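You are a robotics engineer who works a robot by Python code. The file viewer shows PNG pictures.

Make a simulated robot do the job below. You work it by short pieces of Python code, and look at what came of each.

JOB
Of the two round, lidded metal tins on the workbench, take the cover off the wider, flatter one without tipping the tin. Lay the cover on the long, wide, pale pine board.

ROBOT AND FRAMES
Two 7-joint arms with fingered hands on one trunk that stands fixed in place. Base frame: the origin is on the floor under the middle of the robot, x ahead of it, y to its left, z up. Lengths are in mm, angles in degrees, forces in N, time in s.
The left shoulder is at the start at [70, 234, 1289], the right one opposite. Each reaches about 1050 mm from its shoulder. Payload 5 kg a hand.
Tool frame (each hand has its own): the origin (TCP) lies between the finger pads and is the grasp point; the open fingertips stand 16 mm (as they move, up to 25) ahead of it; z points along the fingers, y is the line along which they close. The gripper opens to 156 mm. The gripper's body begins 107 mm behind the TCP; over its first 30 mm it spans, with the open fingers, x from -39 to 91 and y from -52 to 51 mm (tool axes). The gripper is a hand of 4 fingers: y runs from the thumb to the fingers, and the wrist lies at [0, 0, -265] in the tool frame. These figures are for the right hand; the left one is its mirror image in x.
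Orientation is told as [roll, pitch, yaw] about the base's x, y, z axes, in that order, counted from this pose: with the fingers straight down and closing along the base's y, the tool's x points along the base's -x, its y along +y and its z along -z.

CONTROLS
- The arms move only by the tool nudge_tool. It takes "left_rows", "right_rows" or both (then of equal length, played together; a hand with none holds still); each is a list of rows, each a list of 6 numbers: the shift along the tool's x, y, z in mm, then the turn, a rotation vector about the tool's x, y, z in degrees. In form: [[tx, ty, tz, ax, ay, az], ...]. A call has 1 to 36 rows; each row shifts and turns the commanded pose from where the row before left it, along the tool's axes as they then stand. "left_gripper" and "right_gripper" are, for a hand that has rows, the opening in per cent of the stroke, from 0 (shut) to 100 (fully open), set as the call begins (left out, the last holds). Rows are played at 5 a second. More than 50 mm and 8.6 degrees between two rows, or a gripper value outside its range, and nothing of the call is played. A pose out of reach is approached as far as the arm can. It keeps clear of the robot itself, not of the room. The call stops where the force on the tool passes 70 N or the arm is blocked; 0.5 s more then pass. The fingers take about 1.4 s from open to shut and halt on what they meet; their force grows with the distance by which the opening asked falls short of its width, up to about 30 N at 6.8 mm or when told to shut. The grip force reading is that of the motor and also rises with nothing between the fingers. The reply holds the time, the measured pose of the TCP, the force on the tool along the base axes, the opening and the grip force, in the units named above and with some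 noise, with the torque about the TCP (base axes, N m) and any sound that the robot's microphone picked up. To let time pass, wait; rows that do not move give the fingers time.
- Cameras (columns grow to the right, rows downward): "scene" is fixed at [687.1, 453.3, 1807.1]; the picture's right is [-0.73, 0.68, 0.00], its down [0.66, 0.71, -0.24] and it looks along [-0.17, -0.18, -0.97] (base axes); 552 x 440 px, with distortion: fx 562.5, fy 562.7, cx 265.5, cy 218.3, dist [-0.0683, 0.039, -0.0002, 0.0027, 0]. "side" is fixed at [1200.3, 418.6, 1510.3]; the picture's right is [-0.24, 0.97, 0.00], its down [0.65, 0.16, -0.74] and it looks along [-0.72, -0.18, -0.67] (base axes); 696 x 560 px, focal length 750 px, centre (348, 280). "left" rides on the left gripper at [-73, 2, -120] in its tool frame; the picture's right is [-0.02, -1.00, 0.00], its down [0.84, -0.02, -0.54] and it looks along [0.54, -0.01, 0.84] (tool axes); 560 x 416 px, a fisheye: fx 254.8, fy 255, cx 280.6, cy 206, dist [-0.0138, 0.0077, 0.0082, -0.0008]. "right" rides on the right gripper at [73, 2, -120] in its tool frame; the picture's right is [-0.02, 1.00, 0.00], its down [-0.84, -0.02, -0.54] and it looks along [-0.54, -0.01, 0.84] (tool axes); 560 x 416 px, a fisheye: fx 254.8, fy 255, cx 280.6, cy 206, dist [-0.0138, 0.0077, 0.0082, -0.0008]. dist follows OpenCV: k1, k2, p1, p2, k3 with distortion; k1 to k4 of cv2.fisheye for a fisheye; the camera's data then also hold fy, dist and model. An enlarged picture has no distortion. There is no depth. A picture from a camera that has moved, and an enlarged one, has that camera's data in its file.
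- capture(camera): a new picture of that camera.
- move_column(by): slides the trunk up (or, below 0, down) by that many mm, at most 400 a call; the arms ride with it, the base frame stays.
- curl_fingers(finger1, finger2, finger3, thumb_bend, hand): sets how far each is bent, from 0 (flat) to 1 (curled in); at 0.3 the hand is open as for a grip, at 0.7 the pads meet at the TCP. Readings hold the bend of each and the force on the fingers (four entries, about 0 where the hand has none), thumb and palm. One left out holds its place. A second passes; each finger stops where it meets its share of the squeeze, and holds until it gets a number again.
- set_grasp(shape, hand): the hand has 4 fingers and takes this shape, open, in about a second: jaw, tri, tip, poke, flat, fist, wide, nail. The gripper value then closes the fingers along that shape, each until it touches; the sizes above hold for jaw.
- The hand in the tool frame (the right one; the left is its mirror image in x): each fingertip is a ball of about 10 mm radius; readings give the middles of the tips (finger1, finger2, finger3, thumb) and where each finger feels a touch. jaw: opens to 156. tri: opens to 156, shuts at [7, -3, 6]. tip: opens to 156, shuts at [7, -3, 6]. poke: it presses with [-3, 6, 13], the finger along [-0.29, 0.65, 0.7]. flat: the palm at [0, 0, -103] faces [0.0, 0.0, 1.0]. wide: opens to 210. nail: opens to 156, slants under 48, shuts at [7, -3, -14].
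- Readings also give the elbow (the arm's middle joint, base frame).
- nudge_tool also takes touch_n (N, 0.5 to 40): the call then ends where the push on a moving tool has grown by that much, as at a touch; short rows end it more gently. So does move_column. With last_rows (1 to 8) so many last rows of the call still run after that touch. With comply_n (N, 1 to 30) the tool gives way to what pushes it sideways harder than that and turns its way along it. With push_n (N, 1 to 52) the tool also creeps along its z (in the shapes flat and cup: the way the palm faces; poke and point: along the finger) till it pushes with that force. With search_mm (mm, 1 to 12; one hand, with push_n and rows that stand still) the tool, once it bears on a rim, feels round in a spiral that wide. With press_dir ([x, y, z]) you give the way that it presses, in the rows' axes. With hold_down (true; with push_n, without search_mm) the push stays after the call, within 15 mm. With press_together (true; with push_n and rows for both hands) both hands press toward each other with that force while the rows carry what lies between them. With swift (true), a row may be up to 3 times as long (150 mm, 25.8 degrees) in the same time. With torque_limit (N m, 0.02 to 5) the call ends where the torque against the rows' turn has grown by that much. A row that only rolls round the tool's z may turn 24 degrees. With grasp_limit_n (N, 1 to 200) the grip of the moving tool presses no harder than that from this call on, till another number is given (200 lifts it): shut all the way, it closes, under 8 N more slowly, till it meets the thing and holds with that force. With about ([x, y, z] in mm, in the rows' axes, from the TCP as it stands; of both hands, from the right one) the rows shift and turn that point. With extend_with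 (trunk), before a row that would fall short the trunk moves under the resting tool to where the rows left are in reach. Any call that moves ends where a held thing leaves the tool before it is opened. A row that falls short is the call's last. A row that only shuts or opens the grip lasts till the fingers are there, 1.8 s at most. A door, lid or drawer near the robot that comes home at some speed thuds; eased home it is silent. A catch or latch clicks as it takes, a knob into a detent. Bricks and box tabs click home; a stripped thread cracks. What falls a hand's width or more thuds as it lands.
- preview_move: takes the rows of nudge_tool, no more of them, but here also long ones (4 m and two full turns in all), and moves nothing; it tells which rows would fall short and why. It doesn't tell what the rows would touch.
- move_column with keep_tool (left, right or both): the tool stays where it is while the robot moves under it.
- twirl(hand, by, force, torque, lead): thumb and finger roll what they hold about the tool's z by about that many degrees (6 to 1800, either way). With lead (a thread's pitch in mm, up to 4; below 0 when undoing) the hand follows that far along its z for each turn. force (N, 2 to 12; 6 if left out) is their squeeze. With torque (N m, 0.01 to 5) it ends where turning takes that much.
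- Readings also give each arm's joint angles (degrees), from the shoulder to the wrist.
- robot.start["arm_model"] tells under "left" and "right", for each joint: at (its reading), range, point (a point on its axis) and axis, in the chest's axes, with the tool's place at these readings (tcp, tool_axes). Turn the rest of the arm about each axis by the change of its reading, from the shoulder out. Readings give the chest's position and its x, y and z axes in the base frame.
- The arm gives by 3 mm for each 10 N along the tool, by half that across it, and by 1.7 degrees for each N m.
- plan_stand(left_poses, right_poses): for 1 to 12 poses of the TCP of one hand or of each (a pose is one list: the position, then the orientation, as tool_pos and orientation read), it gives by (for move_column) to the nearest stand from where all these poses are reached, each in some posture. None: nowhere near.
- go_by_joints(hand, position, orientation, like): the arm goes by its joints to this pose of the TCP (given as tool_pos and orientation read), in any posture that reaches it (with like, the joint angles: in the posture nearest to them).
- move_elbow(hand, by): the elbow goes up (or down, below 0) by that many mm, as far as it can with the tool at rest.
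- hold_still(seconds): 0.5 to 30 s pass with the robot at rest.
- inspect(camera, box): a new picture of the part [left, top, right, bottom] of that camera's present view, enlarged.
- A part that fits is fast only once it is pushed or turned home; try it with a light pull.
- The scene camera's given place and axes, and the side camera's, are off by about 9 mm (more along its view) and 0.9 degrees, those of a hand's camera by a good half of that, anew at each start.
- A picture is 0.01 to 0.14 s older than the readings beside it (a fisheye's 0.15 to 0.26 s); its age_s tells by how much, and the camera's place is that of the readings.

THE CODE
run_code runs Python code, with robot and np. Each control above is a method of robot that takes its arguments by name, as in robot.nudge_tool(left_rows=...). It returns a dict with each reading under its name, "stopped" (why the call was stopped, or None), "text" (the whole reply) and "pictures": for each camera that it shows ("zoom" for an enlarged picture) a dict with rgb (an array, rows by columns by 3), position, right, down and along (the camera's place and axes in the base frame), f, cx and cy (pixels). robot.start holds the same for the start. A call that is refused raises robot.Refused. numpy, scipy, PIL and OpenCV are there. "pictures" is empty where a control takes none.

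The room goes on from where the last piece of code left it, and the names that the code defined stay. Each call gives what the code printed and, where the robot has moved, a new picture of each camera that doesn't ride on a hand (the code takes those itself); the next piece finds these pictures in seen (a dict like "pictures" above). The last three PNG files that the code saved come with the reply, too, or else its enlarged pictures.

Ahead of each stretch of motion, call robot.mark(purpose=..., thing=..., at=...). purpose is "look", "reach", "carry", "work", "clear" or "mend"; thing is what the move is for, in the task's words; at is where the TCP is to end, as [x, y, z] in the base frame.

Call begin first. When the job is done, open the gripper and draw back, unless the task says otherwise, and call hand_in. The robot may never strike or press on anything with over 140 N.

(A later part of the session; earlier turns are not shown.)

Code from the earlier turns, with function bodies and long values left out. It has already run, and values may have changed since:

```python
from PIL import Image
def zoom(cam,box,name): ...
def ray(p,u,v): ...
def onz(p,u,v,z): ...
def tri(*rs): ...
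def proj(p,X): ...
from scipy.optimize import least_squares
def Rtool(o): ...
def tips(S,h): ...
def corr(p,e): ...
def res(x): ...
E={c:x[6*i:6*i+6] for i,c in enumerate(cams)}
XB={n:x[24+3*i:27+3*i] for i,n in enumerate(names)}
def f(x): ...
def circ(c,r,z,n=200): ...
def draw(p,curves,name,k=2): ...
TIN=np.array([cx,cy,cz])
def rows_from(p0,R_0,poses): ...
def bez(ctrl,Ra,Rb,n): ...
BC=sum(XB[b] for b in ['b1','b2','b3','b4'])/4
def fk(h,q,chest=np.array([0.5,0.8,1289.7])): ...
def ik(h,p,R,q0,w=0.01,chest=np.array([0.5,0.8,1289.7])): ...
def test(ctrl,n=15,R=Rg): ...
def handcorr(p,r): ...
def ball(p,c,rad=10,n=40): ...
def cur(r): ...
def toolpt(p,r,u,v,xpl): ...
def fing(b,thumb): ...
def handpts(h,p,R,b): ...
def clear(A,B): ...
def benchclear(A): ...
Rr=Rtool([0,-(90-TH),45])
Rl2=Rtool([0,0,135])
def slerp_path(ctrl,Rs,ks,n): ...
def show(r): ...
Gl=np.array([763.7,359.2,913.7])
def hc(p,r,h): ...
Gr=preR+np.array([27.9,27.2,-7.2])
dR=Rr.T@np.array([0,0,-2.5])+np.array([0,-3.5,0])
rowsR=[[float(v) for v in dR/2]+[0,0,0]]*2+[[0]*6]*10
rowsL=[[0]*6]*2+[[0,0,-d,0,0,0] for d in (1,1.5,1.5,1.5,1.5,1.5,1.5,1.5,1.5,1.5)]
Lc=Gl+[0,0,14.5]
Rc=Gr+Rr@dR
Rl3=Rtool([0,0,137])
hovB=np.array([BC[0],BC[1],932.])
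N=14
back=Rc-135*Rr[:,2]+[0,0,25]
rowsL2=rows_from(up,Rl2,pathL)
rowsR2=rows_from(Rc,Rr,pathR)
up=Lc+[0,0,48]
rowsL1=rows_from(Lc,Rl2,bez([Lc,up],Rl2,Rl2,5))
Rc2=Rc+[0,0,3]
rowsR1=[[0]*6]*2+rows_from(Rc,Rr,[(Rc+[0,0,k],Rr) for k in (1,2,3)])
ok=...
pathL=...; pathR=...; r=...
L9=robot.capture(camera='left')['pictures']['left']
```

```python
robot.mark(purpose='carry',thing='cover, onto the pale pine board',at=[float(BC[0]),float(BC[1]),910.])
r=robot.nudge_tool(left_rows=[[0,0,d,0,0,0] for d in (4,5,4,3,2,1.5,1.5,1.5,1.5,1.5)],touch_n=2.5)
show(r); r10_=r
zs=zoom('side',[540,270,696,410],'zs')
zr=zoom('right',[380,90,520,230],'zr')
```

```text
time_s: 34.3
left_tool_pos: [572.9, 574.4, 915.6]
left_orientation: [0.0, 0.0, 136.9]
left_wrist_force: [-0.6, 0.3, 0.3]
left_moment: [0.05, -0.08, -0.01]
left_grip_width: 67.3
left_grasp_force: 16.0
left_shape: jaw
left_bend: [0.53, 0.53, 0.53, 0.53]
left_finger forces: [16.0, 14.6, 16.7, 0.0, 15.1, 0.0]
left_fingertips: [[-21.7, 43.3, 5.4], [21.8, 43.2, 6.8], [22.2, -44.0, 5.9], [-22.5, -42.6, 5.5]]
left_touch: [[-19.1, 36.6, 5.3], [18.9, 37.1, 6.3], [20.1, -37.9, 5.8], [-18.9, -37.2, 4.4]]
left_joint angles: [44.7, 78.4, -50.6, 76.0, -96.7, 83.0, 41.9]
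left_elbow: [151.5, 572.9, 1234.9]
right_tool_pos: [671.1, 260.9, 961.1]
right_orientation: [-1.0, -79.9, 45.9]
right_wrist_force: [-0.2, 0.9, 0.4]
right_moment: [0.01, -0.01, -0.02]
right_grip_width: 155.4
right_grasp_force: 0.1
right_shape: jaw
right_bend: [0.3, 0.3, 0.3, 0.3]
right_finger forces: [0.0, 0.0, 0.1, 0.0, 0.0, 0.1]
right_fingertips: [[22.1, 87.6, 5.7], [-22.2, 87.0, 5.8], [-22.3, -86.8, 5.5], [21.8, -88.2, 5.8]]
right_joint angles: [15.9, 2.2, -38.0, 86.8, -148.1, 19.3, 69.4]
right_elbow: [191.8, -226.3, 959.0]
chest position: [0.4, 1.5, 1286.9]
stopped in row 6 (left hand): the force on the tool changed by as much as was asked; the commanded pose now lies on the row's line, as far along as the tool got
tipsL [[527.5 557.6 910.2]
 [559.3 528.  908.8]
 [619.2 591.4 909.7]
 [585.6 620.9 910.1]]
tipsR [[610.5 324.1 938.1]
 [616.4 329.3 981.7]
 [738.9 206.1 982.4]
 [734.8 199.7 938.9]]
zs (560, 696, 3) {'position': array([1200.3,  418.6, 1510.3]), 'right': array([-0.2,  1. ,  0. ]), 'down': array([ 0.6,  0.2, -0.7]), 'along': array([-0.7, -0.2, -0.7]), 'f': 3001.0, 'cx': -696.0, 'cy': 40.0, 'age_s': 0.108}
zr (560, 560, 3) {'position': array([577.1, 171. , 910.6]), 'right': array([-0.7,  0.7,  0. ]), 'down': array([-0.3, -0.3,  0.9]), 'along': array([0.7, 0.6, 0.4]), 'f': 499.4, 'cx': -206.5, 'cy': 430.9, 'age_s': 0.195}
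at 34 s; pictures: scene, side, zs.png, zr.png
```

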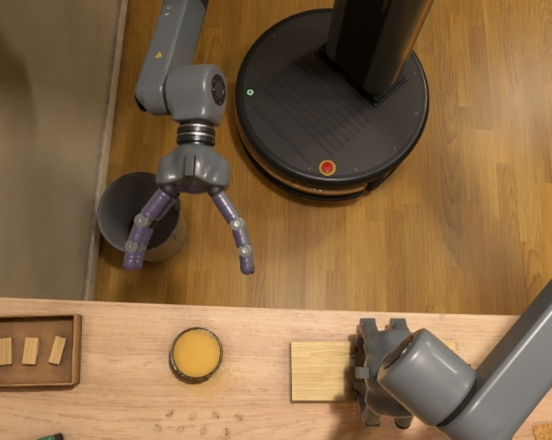

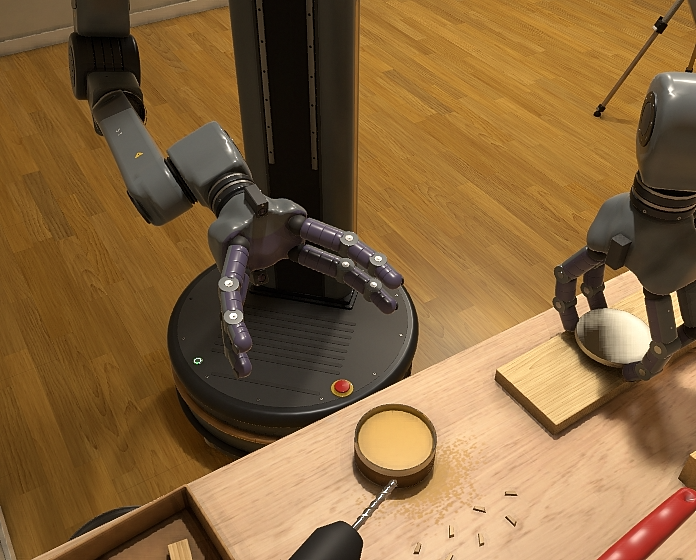

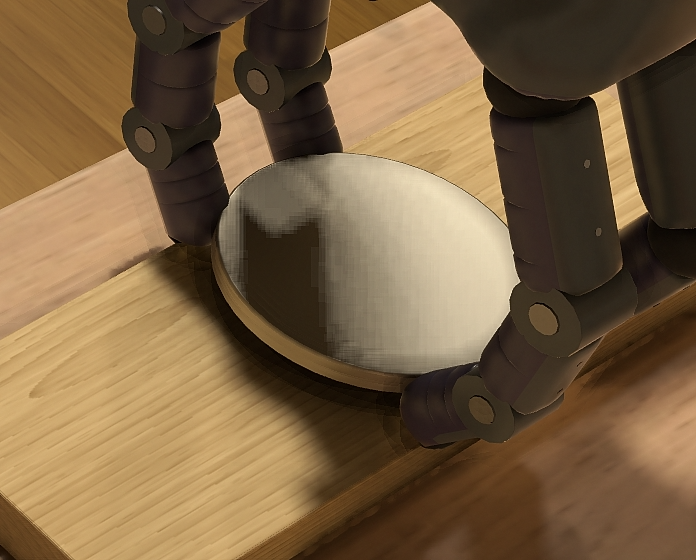

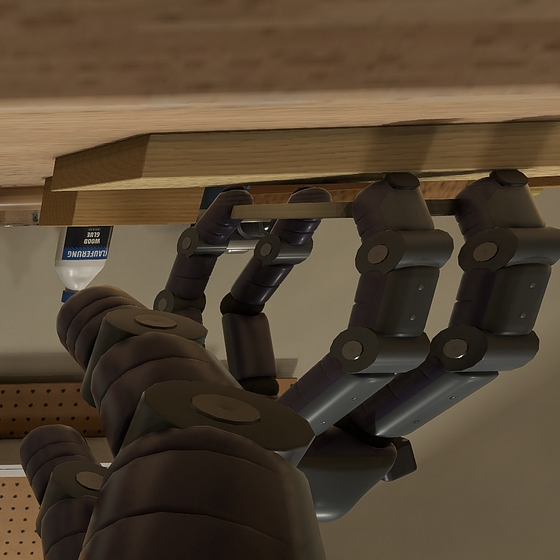

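```python
robot.mark(purpose='carry',thing='cover, onto the pale pine board',at=[float(BC[0]),float(BC[1]),910.])
r=robot.nudge_tool(left_rows=[[0]*6]*3+[[0,0,1.3,0,0,0]]*6,touch_n=2.5,grasp_limit_n=2)
show(r); r11_=r
zs=zoom('side',[540,270,696,410],'zs')
zr=zoom('right',[425,110,505,190],'zr')
```

```text
time_s: 36.0
left_tool_pos: [572.7, 574.3, 915.7]
left_orientation: [0.2, -0.1, 136.9]
left_wrist_force: [0.4, -0.3, 1.1]
left_moment: [-0.02, 0.07, 0.01]
left_grip_width: 70.3
left_grasp_force: 2.5
left_shape: jaw
left_bend: [0.52, 0.52, 0.52, 0.52]
left_finger forces: [3.3, 2.1, 2.0, 0.0, 2.0, 0.0]
left_fingertips: [[-22.6, 44.4, 5.9], [22.0, 45.0, 7.4], [22.0, -44.3, 6.6], [-22.3, -45.4, 5.9]]
left_touch: [[-18.8, 39.0, 9.5], [18.0, 38.1, 6.0], [19.2, -38.5, 5.7], [-18.9, -37.7, 4.8]]
left_joint angles: [44.8, 78.3, -50.5, 75.9, -96.7, 83.3, 41.8]
left_elbow: [152.1, 577.5, 1233.6]
right_tool_pos: [671.1, 260.9, 961.1]
right_orientation: [-1.0, -79.9, 45.9]
right_wrist_force: [0.0, 0.9, -1.1]
right_moment: [0.03, 0.0, -0.02]
right_grip_width: 155.4
right_grasp_force: 0.0
right_shape: jaw
right_bend: [0.3, 0.3, 0.3, 0.3]
right_finger forces: [0.1, 0.0, 0.0, 0.0, 0.0, 0.0]
right_fingertips: [[22.1, 87.6, 5.7], [-22.2, 87.0, 5.8], [-22.3, -86.8, 5.5], [21.8, -88.2, 5.8]]
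right_joint angles: [15.9, 2.2, -37.9, 86.8, -148.1, 19.3, 69.4]
right_elbow: [191.8, -226.3, 959.0]
chest position: [0.4, 1.5, 1286.9]
stopped in row 6 (left hand): the force on the tool changed by as much as was asked; the commanded pose now lies on the row's line, as far along as the tool got
tipsL [[525.8 557.3 910. ]
 [558.  526.4 908.4]
 [619.  591.6 908.9]
 [587.4 622.7 909.7]]
tipsR [[610.5 324.1 938.1]
 [616.4 329.3 981.7]
 [738.9 206.1 982.4]
 [734.8 199.7 938.9]]
zs (560, 696, 3) {'position': array([1200.3,  418.6, 1510.3]), 'right': array([-0.2,  1. ,  0. ]), 'down': array([ 0.6,  0.2, -0.7]), 'along': array([-0.7, -0.2, -0.7]), 'f': 3001.0, 'cx': -696.0, 'cy': 40.0, 'age_s': 0.106}
zr (560, 560, 3) {'position': array([577.1, 171. , 910.6]), 'right': array([-0.7,  0.7,  0. ]), 'down': array([-0.3, -0.3,  0.9]), 'along': array([0.7, 0.6, 0.4]), 'f': 838.2, 'cx': -536.5, 'cy': 543.9, 'age_s': 0.193}
at 36 s; pictures: scene, side, zs.png, zr.png
```

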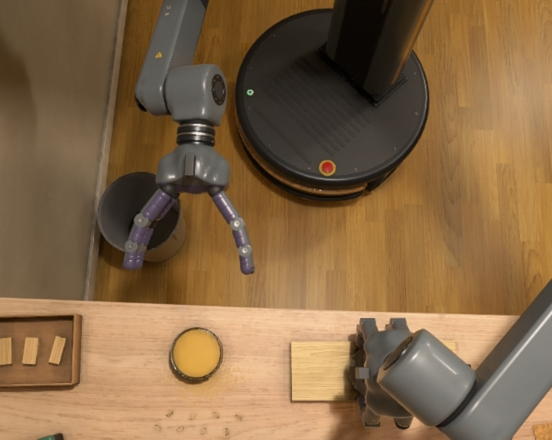

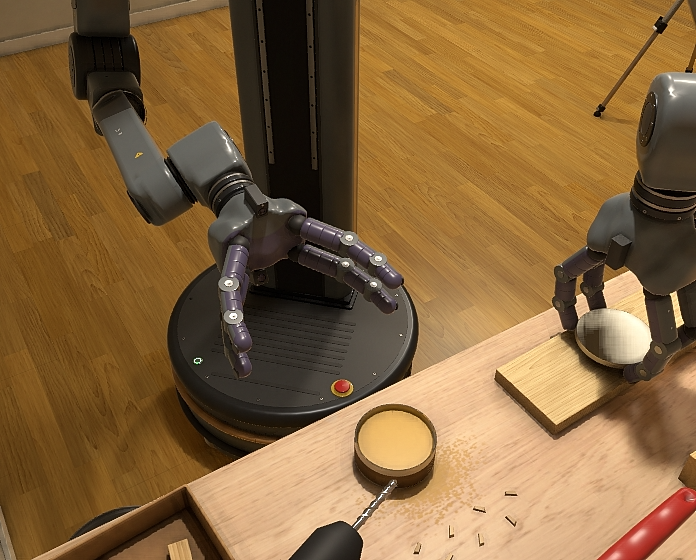

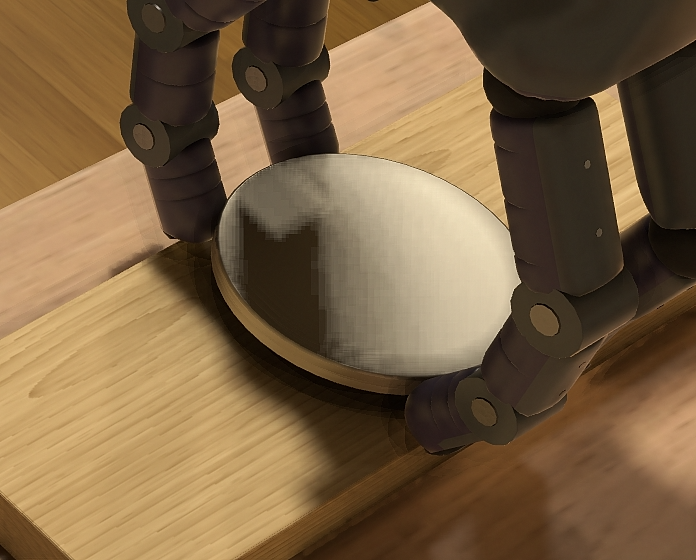

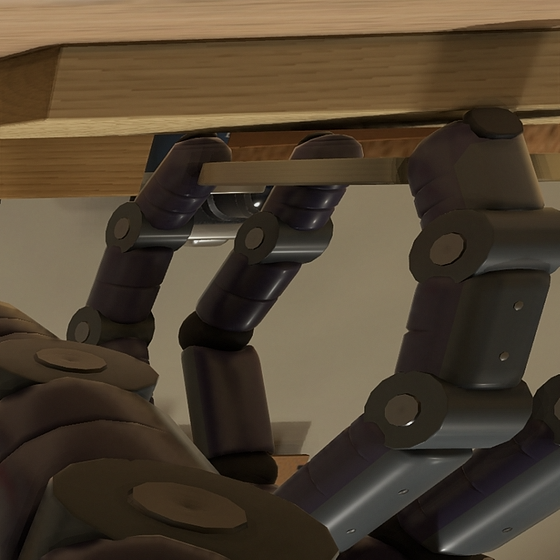

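```python
pl0=np.array(r['left_tool_pos'])
end=pl0+np.array([-25,-25,125.])
robot.mark(purpose='clear',thing='cover, on the pale pine board',at=[float(v) for v in end])
r=robot.nudge_tool(left_rows=[[0]*6]*2,left_gripper=54)
print(r['stopped'],r['left_grip_width'],r['left_finger forces'],[l for l in r['text'].split('\n') if 'heard' in l])
if max(r['left_finger forces'])<.8 and r['left_grip_width']>78:
    r=robot.nudge_tool(left_rows=rows_from(pl0,Rl3,bez([pl0,pl0+[0,0,70],end],Rl3,Rl3,9)),left_gripper=100)
show(r); r12_=r
zs=zoom('side',[490,270,696,440],'zs')
zt=zoom('side',[330,385,460,515],'zt')
L12=robot.capture(camera='left')['pictures']['left']
Image.fromarray(L12['rgb']).resize((1120,832),Image.LANCZOS).save('left.png')
```

```text
None 84.5 [0.0, 0.0, 0.0, 0.0, 0.0, 0.0] []
time_s: 39.6
left_tool_pos: [547.8, 548.8, 1038.5]
left_orientation: [0.0, 0.0, 137.0]
left_wrist_force: [0.3, -0.7, -0.2]
left_moment: [0.0, 0.01, -0.01]
left_grip_width: 155.2
left_grasp_force: 0.1
left_shape: jaw
left_bend: [0.3, 0.3, 0.3, 0.3]
left_finger forces: [0.0, 0.0, 0.1, 0.1, 0.0, 0.0]
left_fingertips: [[-22.0, 87.2, 5.7], [22.0, 88.1, 6.0], [21.5, -87.2, 5.9], [-21.2, -88.6, 5.9]]
left_joint angles: [49.9, 85.1, -45.2, 86.3, -93.5, 94.6, 46.7]
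left_elbow: [123.8, 580.4, 1271.8]
right_tool_pos: [671.3, 260.9, 960.9]
right_orientation: [-1.0, -79.8, 45.9]
right_wrist_force: [-1.4, -0.5, -0.5]
right_moment: [-0.01, 0.01, -0.02]
right_grip_width: 155.4
right_grasp_force: 0.0
right_shape: jaw
right_bend: [0.3, 0.3, 0.3, 0.3]
right_finger forces: [0.1, 0.1, 0.0, 0.0, 0.0, 0.0]
right_fingertips: [[22.1, 87.6, 5.7], [-22.2, 87.0, 5.8], [-22.3, -86.8, 5.5], [21.8, -88.2, 5.8]]
right_joint angles: [15.9, 2.2, -37.9, 86.8, -148.1, 19.3, 69.4]
right_elbow: [191.8, -226.3, 959.0]
chest position: [0.8, 1.6, 1286.9]
tipsL [[ 472.2  500.  1032.8]
 [ 503.8  469.4 1032.5]
 [ 623.   597.9 1032.6]
 [ 592.7  628.1 1032.6]]
tipsR [[610.7 324.1 937.9]
 [616.7 329.4 981.5]
 [739.2 206.1 982.1]
 [734.9 199.7 938.7]]
zs (560, 696, 3) {'position': array([1200.3,  418.6, 1510.3]), 'right': array([-0.2,  1. ,  0. ]), 'down': array([ 0.6,  0.2, -0.7]), 'along': array([-0.7, -0.2, -0.7]), 'f': 2471.4, 'cx': -450.4, 'cy': 32.9, 'age_s': 0.129}
zt (560, 696, 3) {'position': array([1200.3,  418.6, 1510.3]), 'right': array([-0.2,  1. ,  0. ]), 'down': array([ 0.6,  0.2, -0.7]), 'along': array([-0.7, -0.2, -0.7]), 'f': 3231.9, 'cx': 145.5, 'cy': -452.3, 'age_s': 0.129}
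at 40 s; pictures: scene, side, zs.png, zt.png, left.png
```

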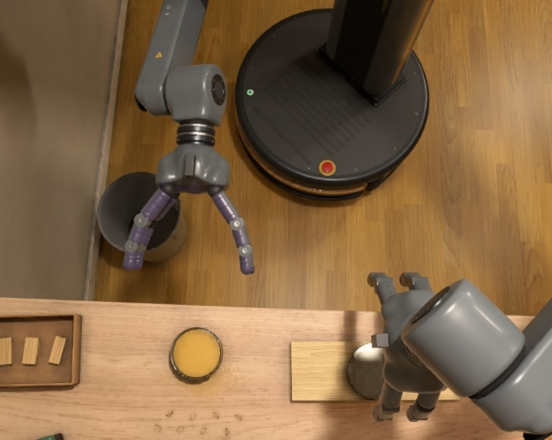

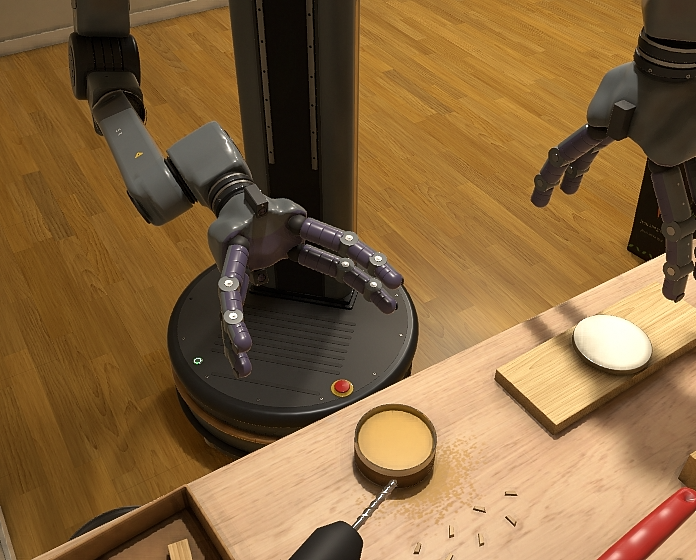

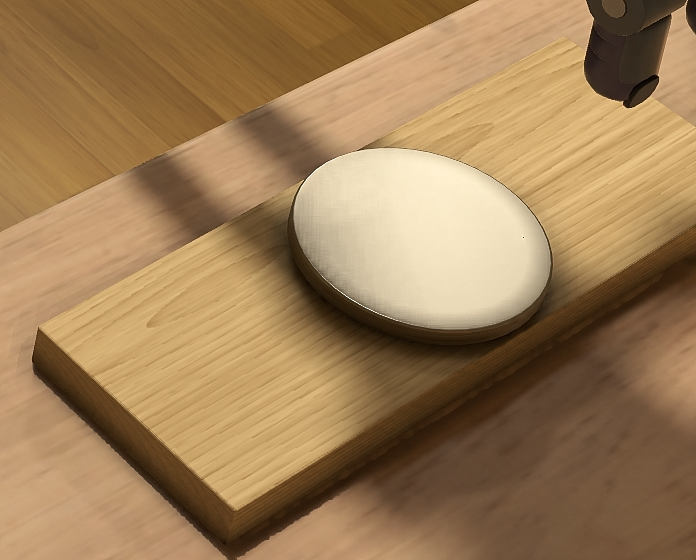

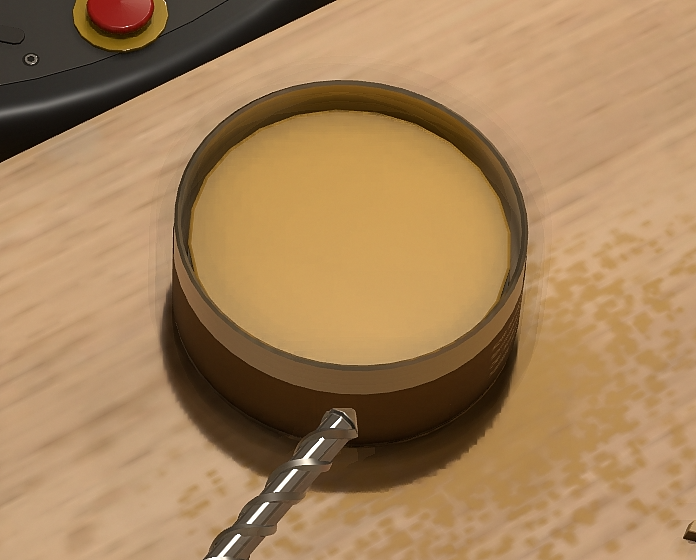

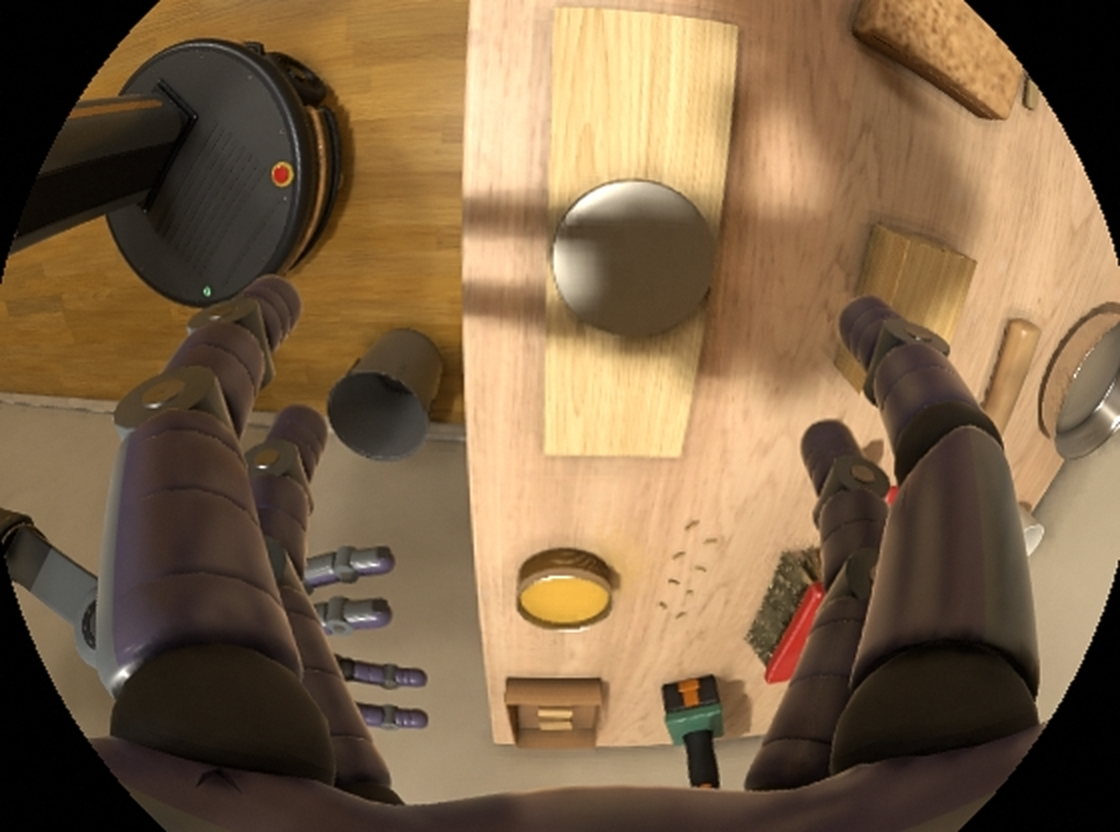

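```python
zt1=corr(zt,E['side']); zs1=corr(zs,E['side'])
def fit(p,pts,z):
    Q=np.array([onz(p,u,v,z)[:2] for u,v in pts]); so=least_squares(lambda x:np.linalg.norm(Q-x[:2],axis=1)-x[2],np.r_[Q.mean(0),40]); return so.x,np.abs(so.fun).max()
t=fit(zt1,[(174,220),(340,80),(527,232),(345,369)],908.5); print('tin',t,'moved',np.linalg.norm(t[0][:2]-TIN[:2]))
c=fit(zs1,[(290,215),(385,147),(552,260),(455,331)],902.3); ax=(XB['b2']-XB['b1'])/np.linalg.norm(XB['b2']-XB['b1'])
print('cover',c,'off board centre line',(c[0][:2]-BC[:2])@ax[:2])
print('board corner now',onz(zs1,38,327,894.3),'was',XB['b1'])
```

```text
tin (array([759.5, 362.3,  39.9]), np.float64(0.05186471897064138)) moved 5.4414459625148135
cover (array([573.7, 572.3,  42.7]), np.float64(0.09020976892207955)) off board centre line -0.03350933216618668
board corner now [637.3 451.  894.3] was [637.2 451.1 894.3]
at 40 s; pictures: none, as the robot has not moved
```

Request:
hand_in()

```text
Handed in.
```

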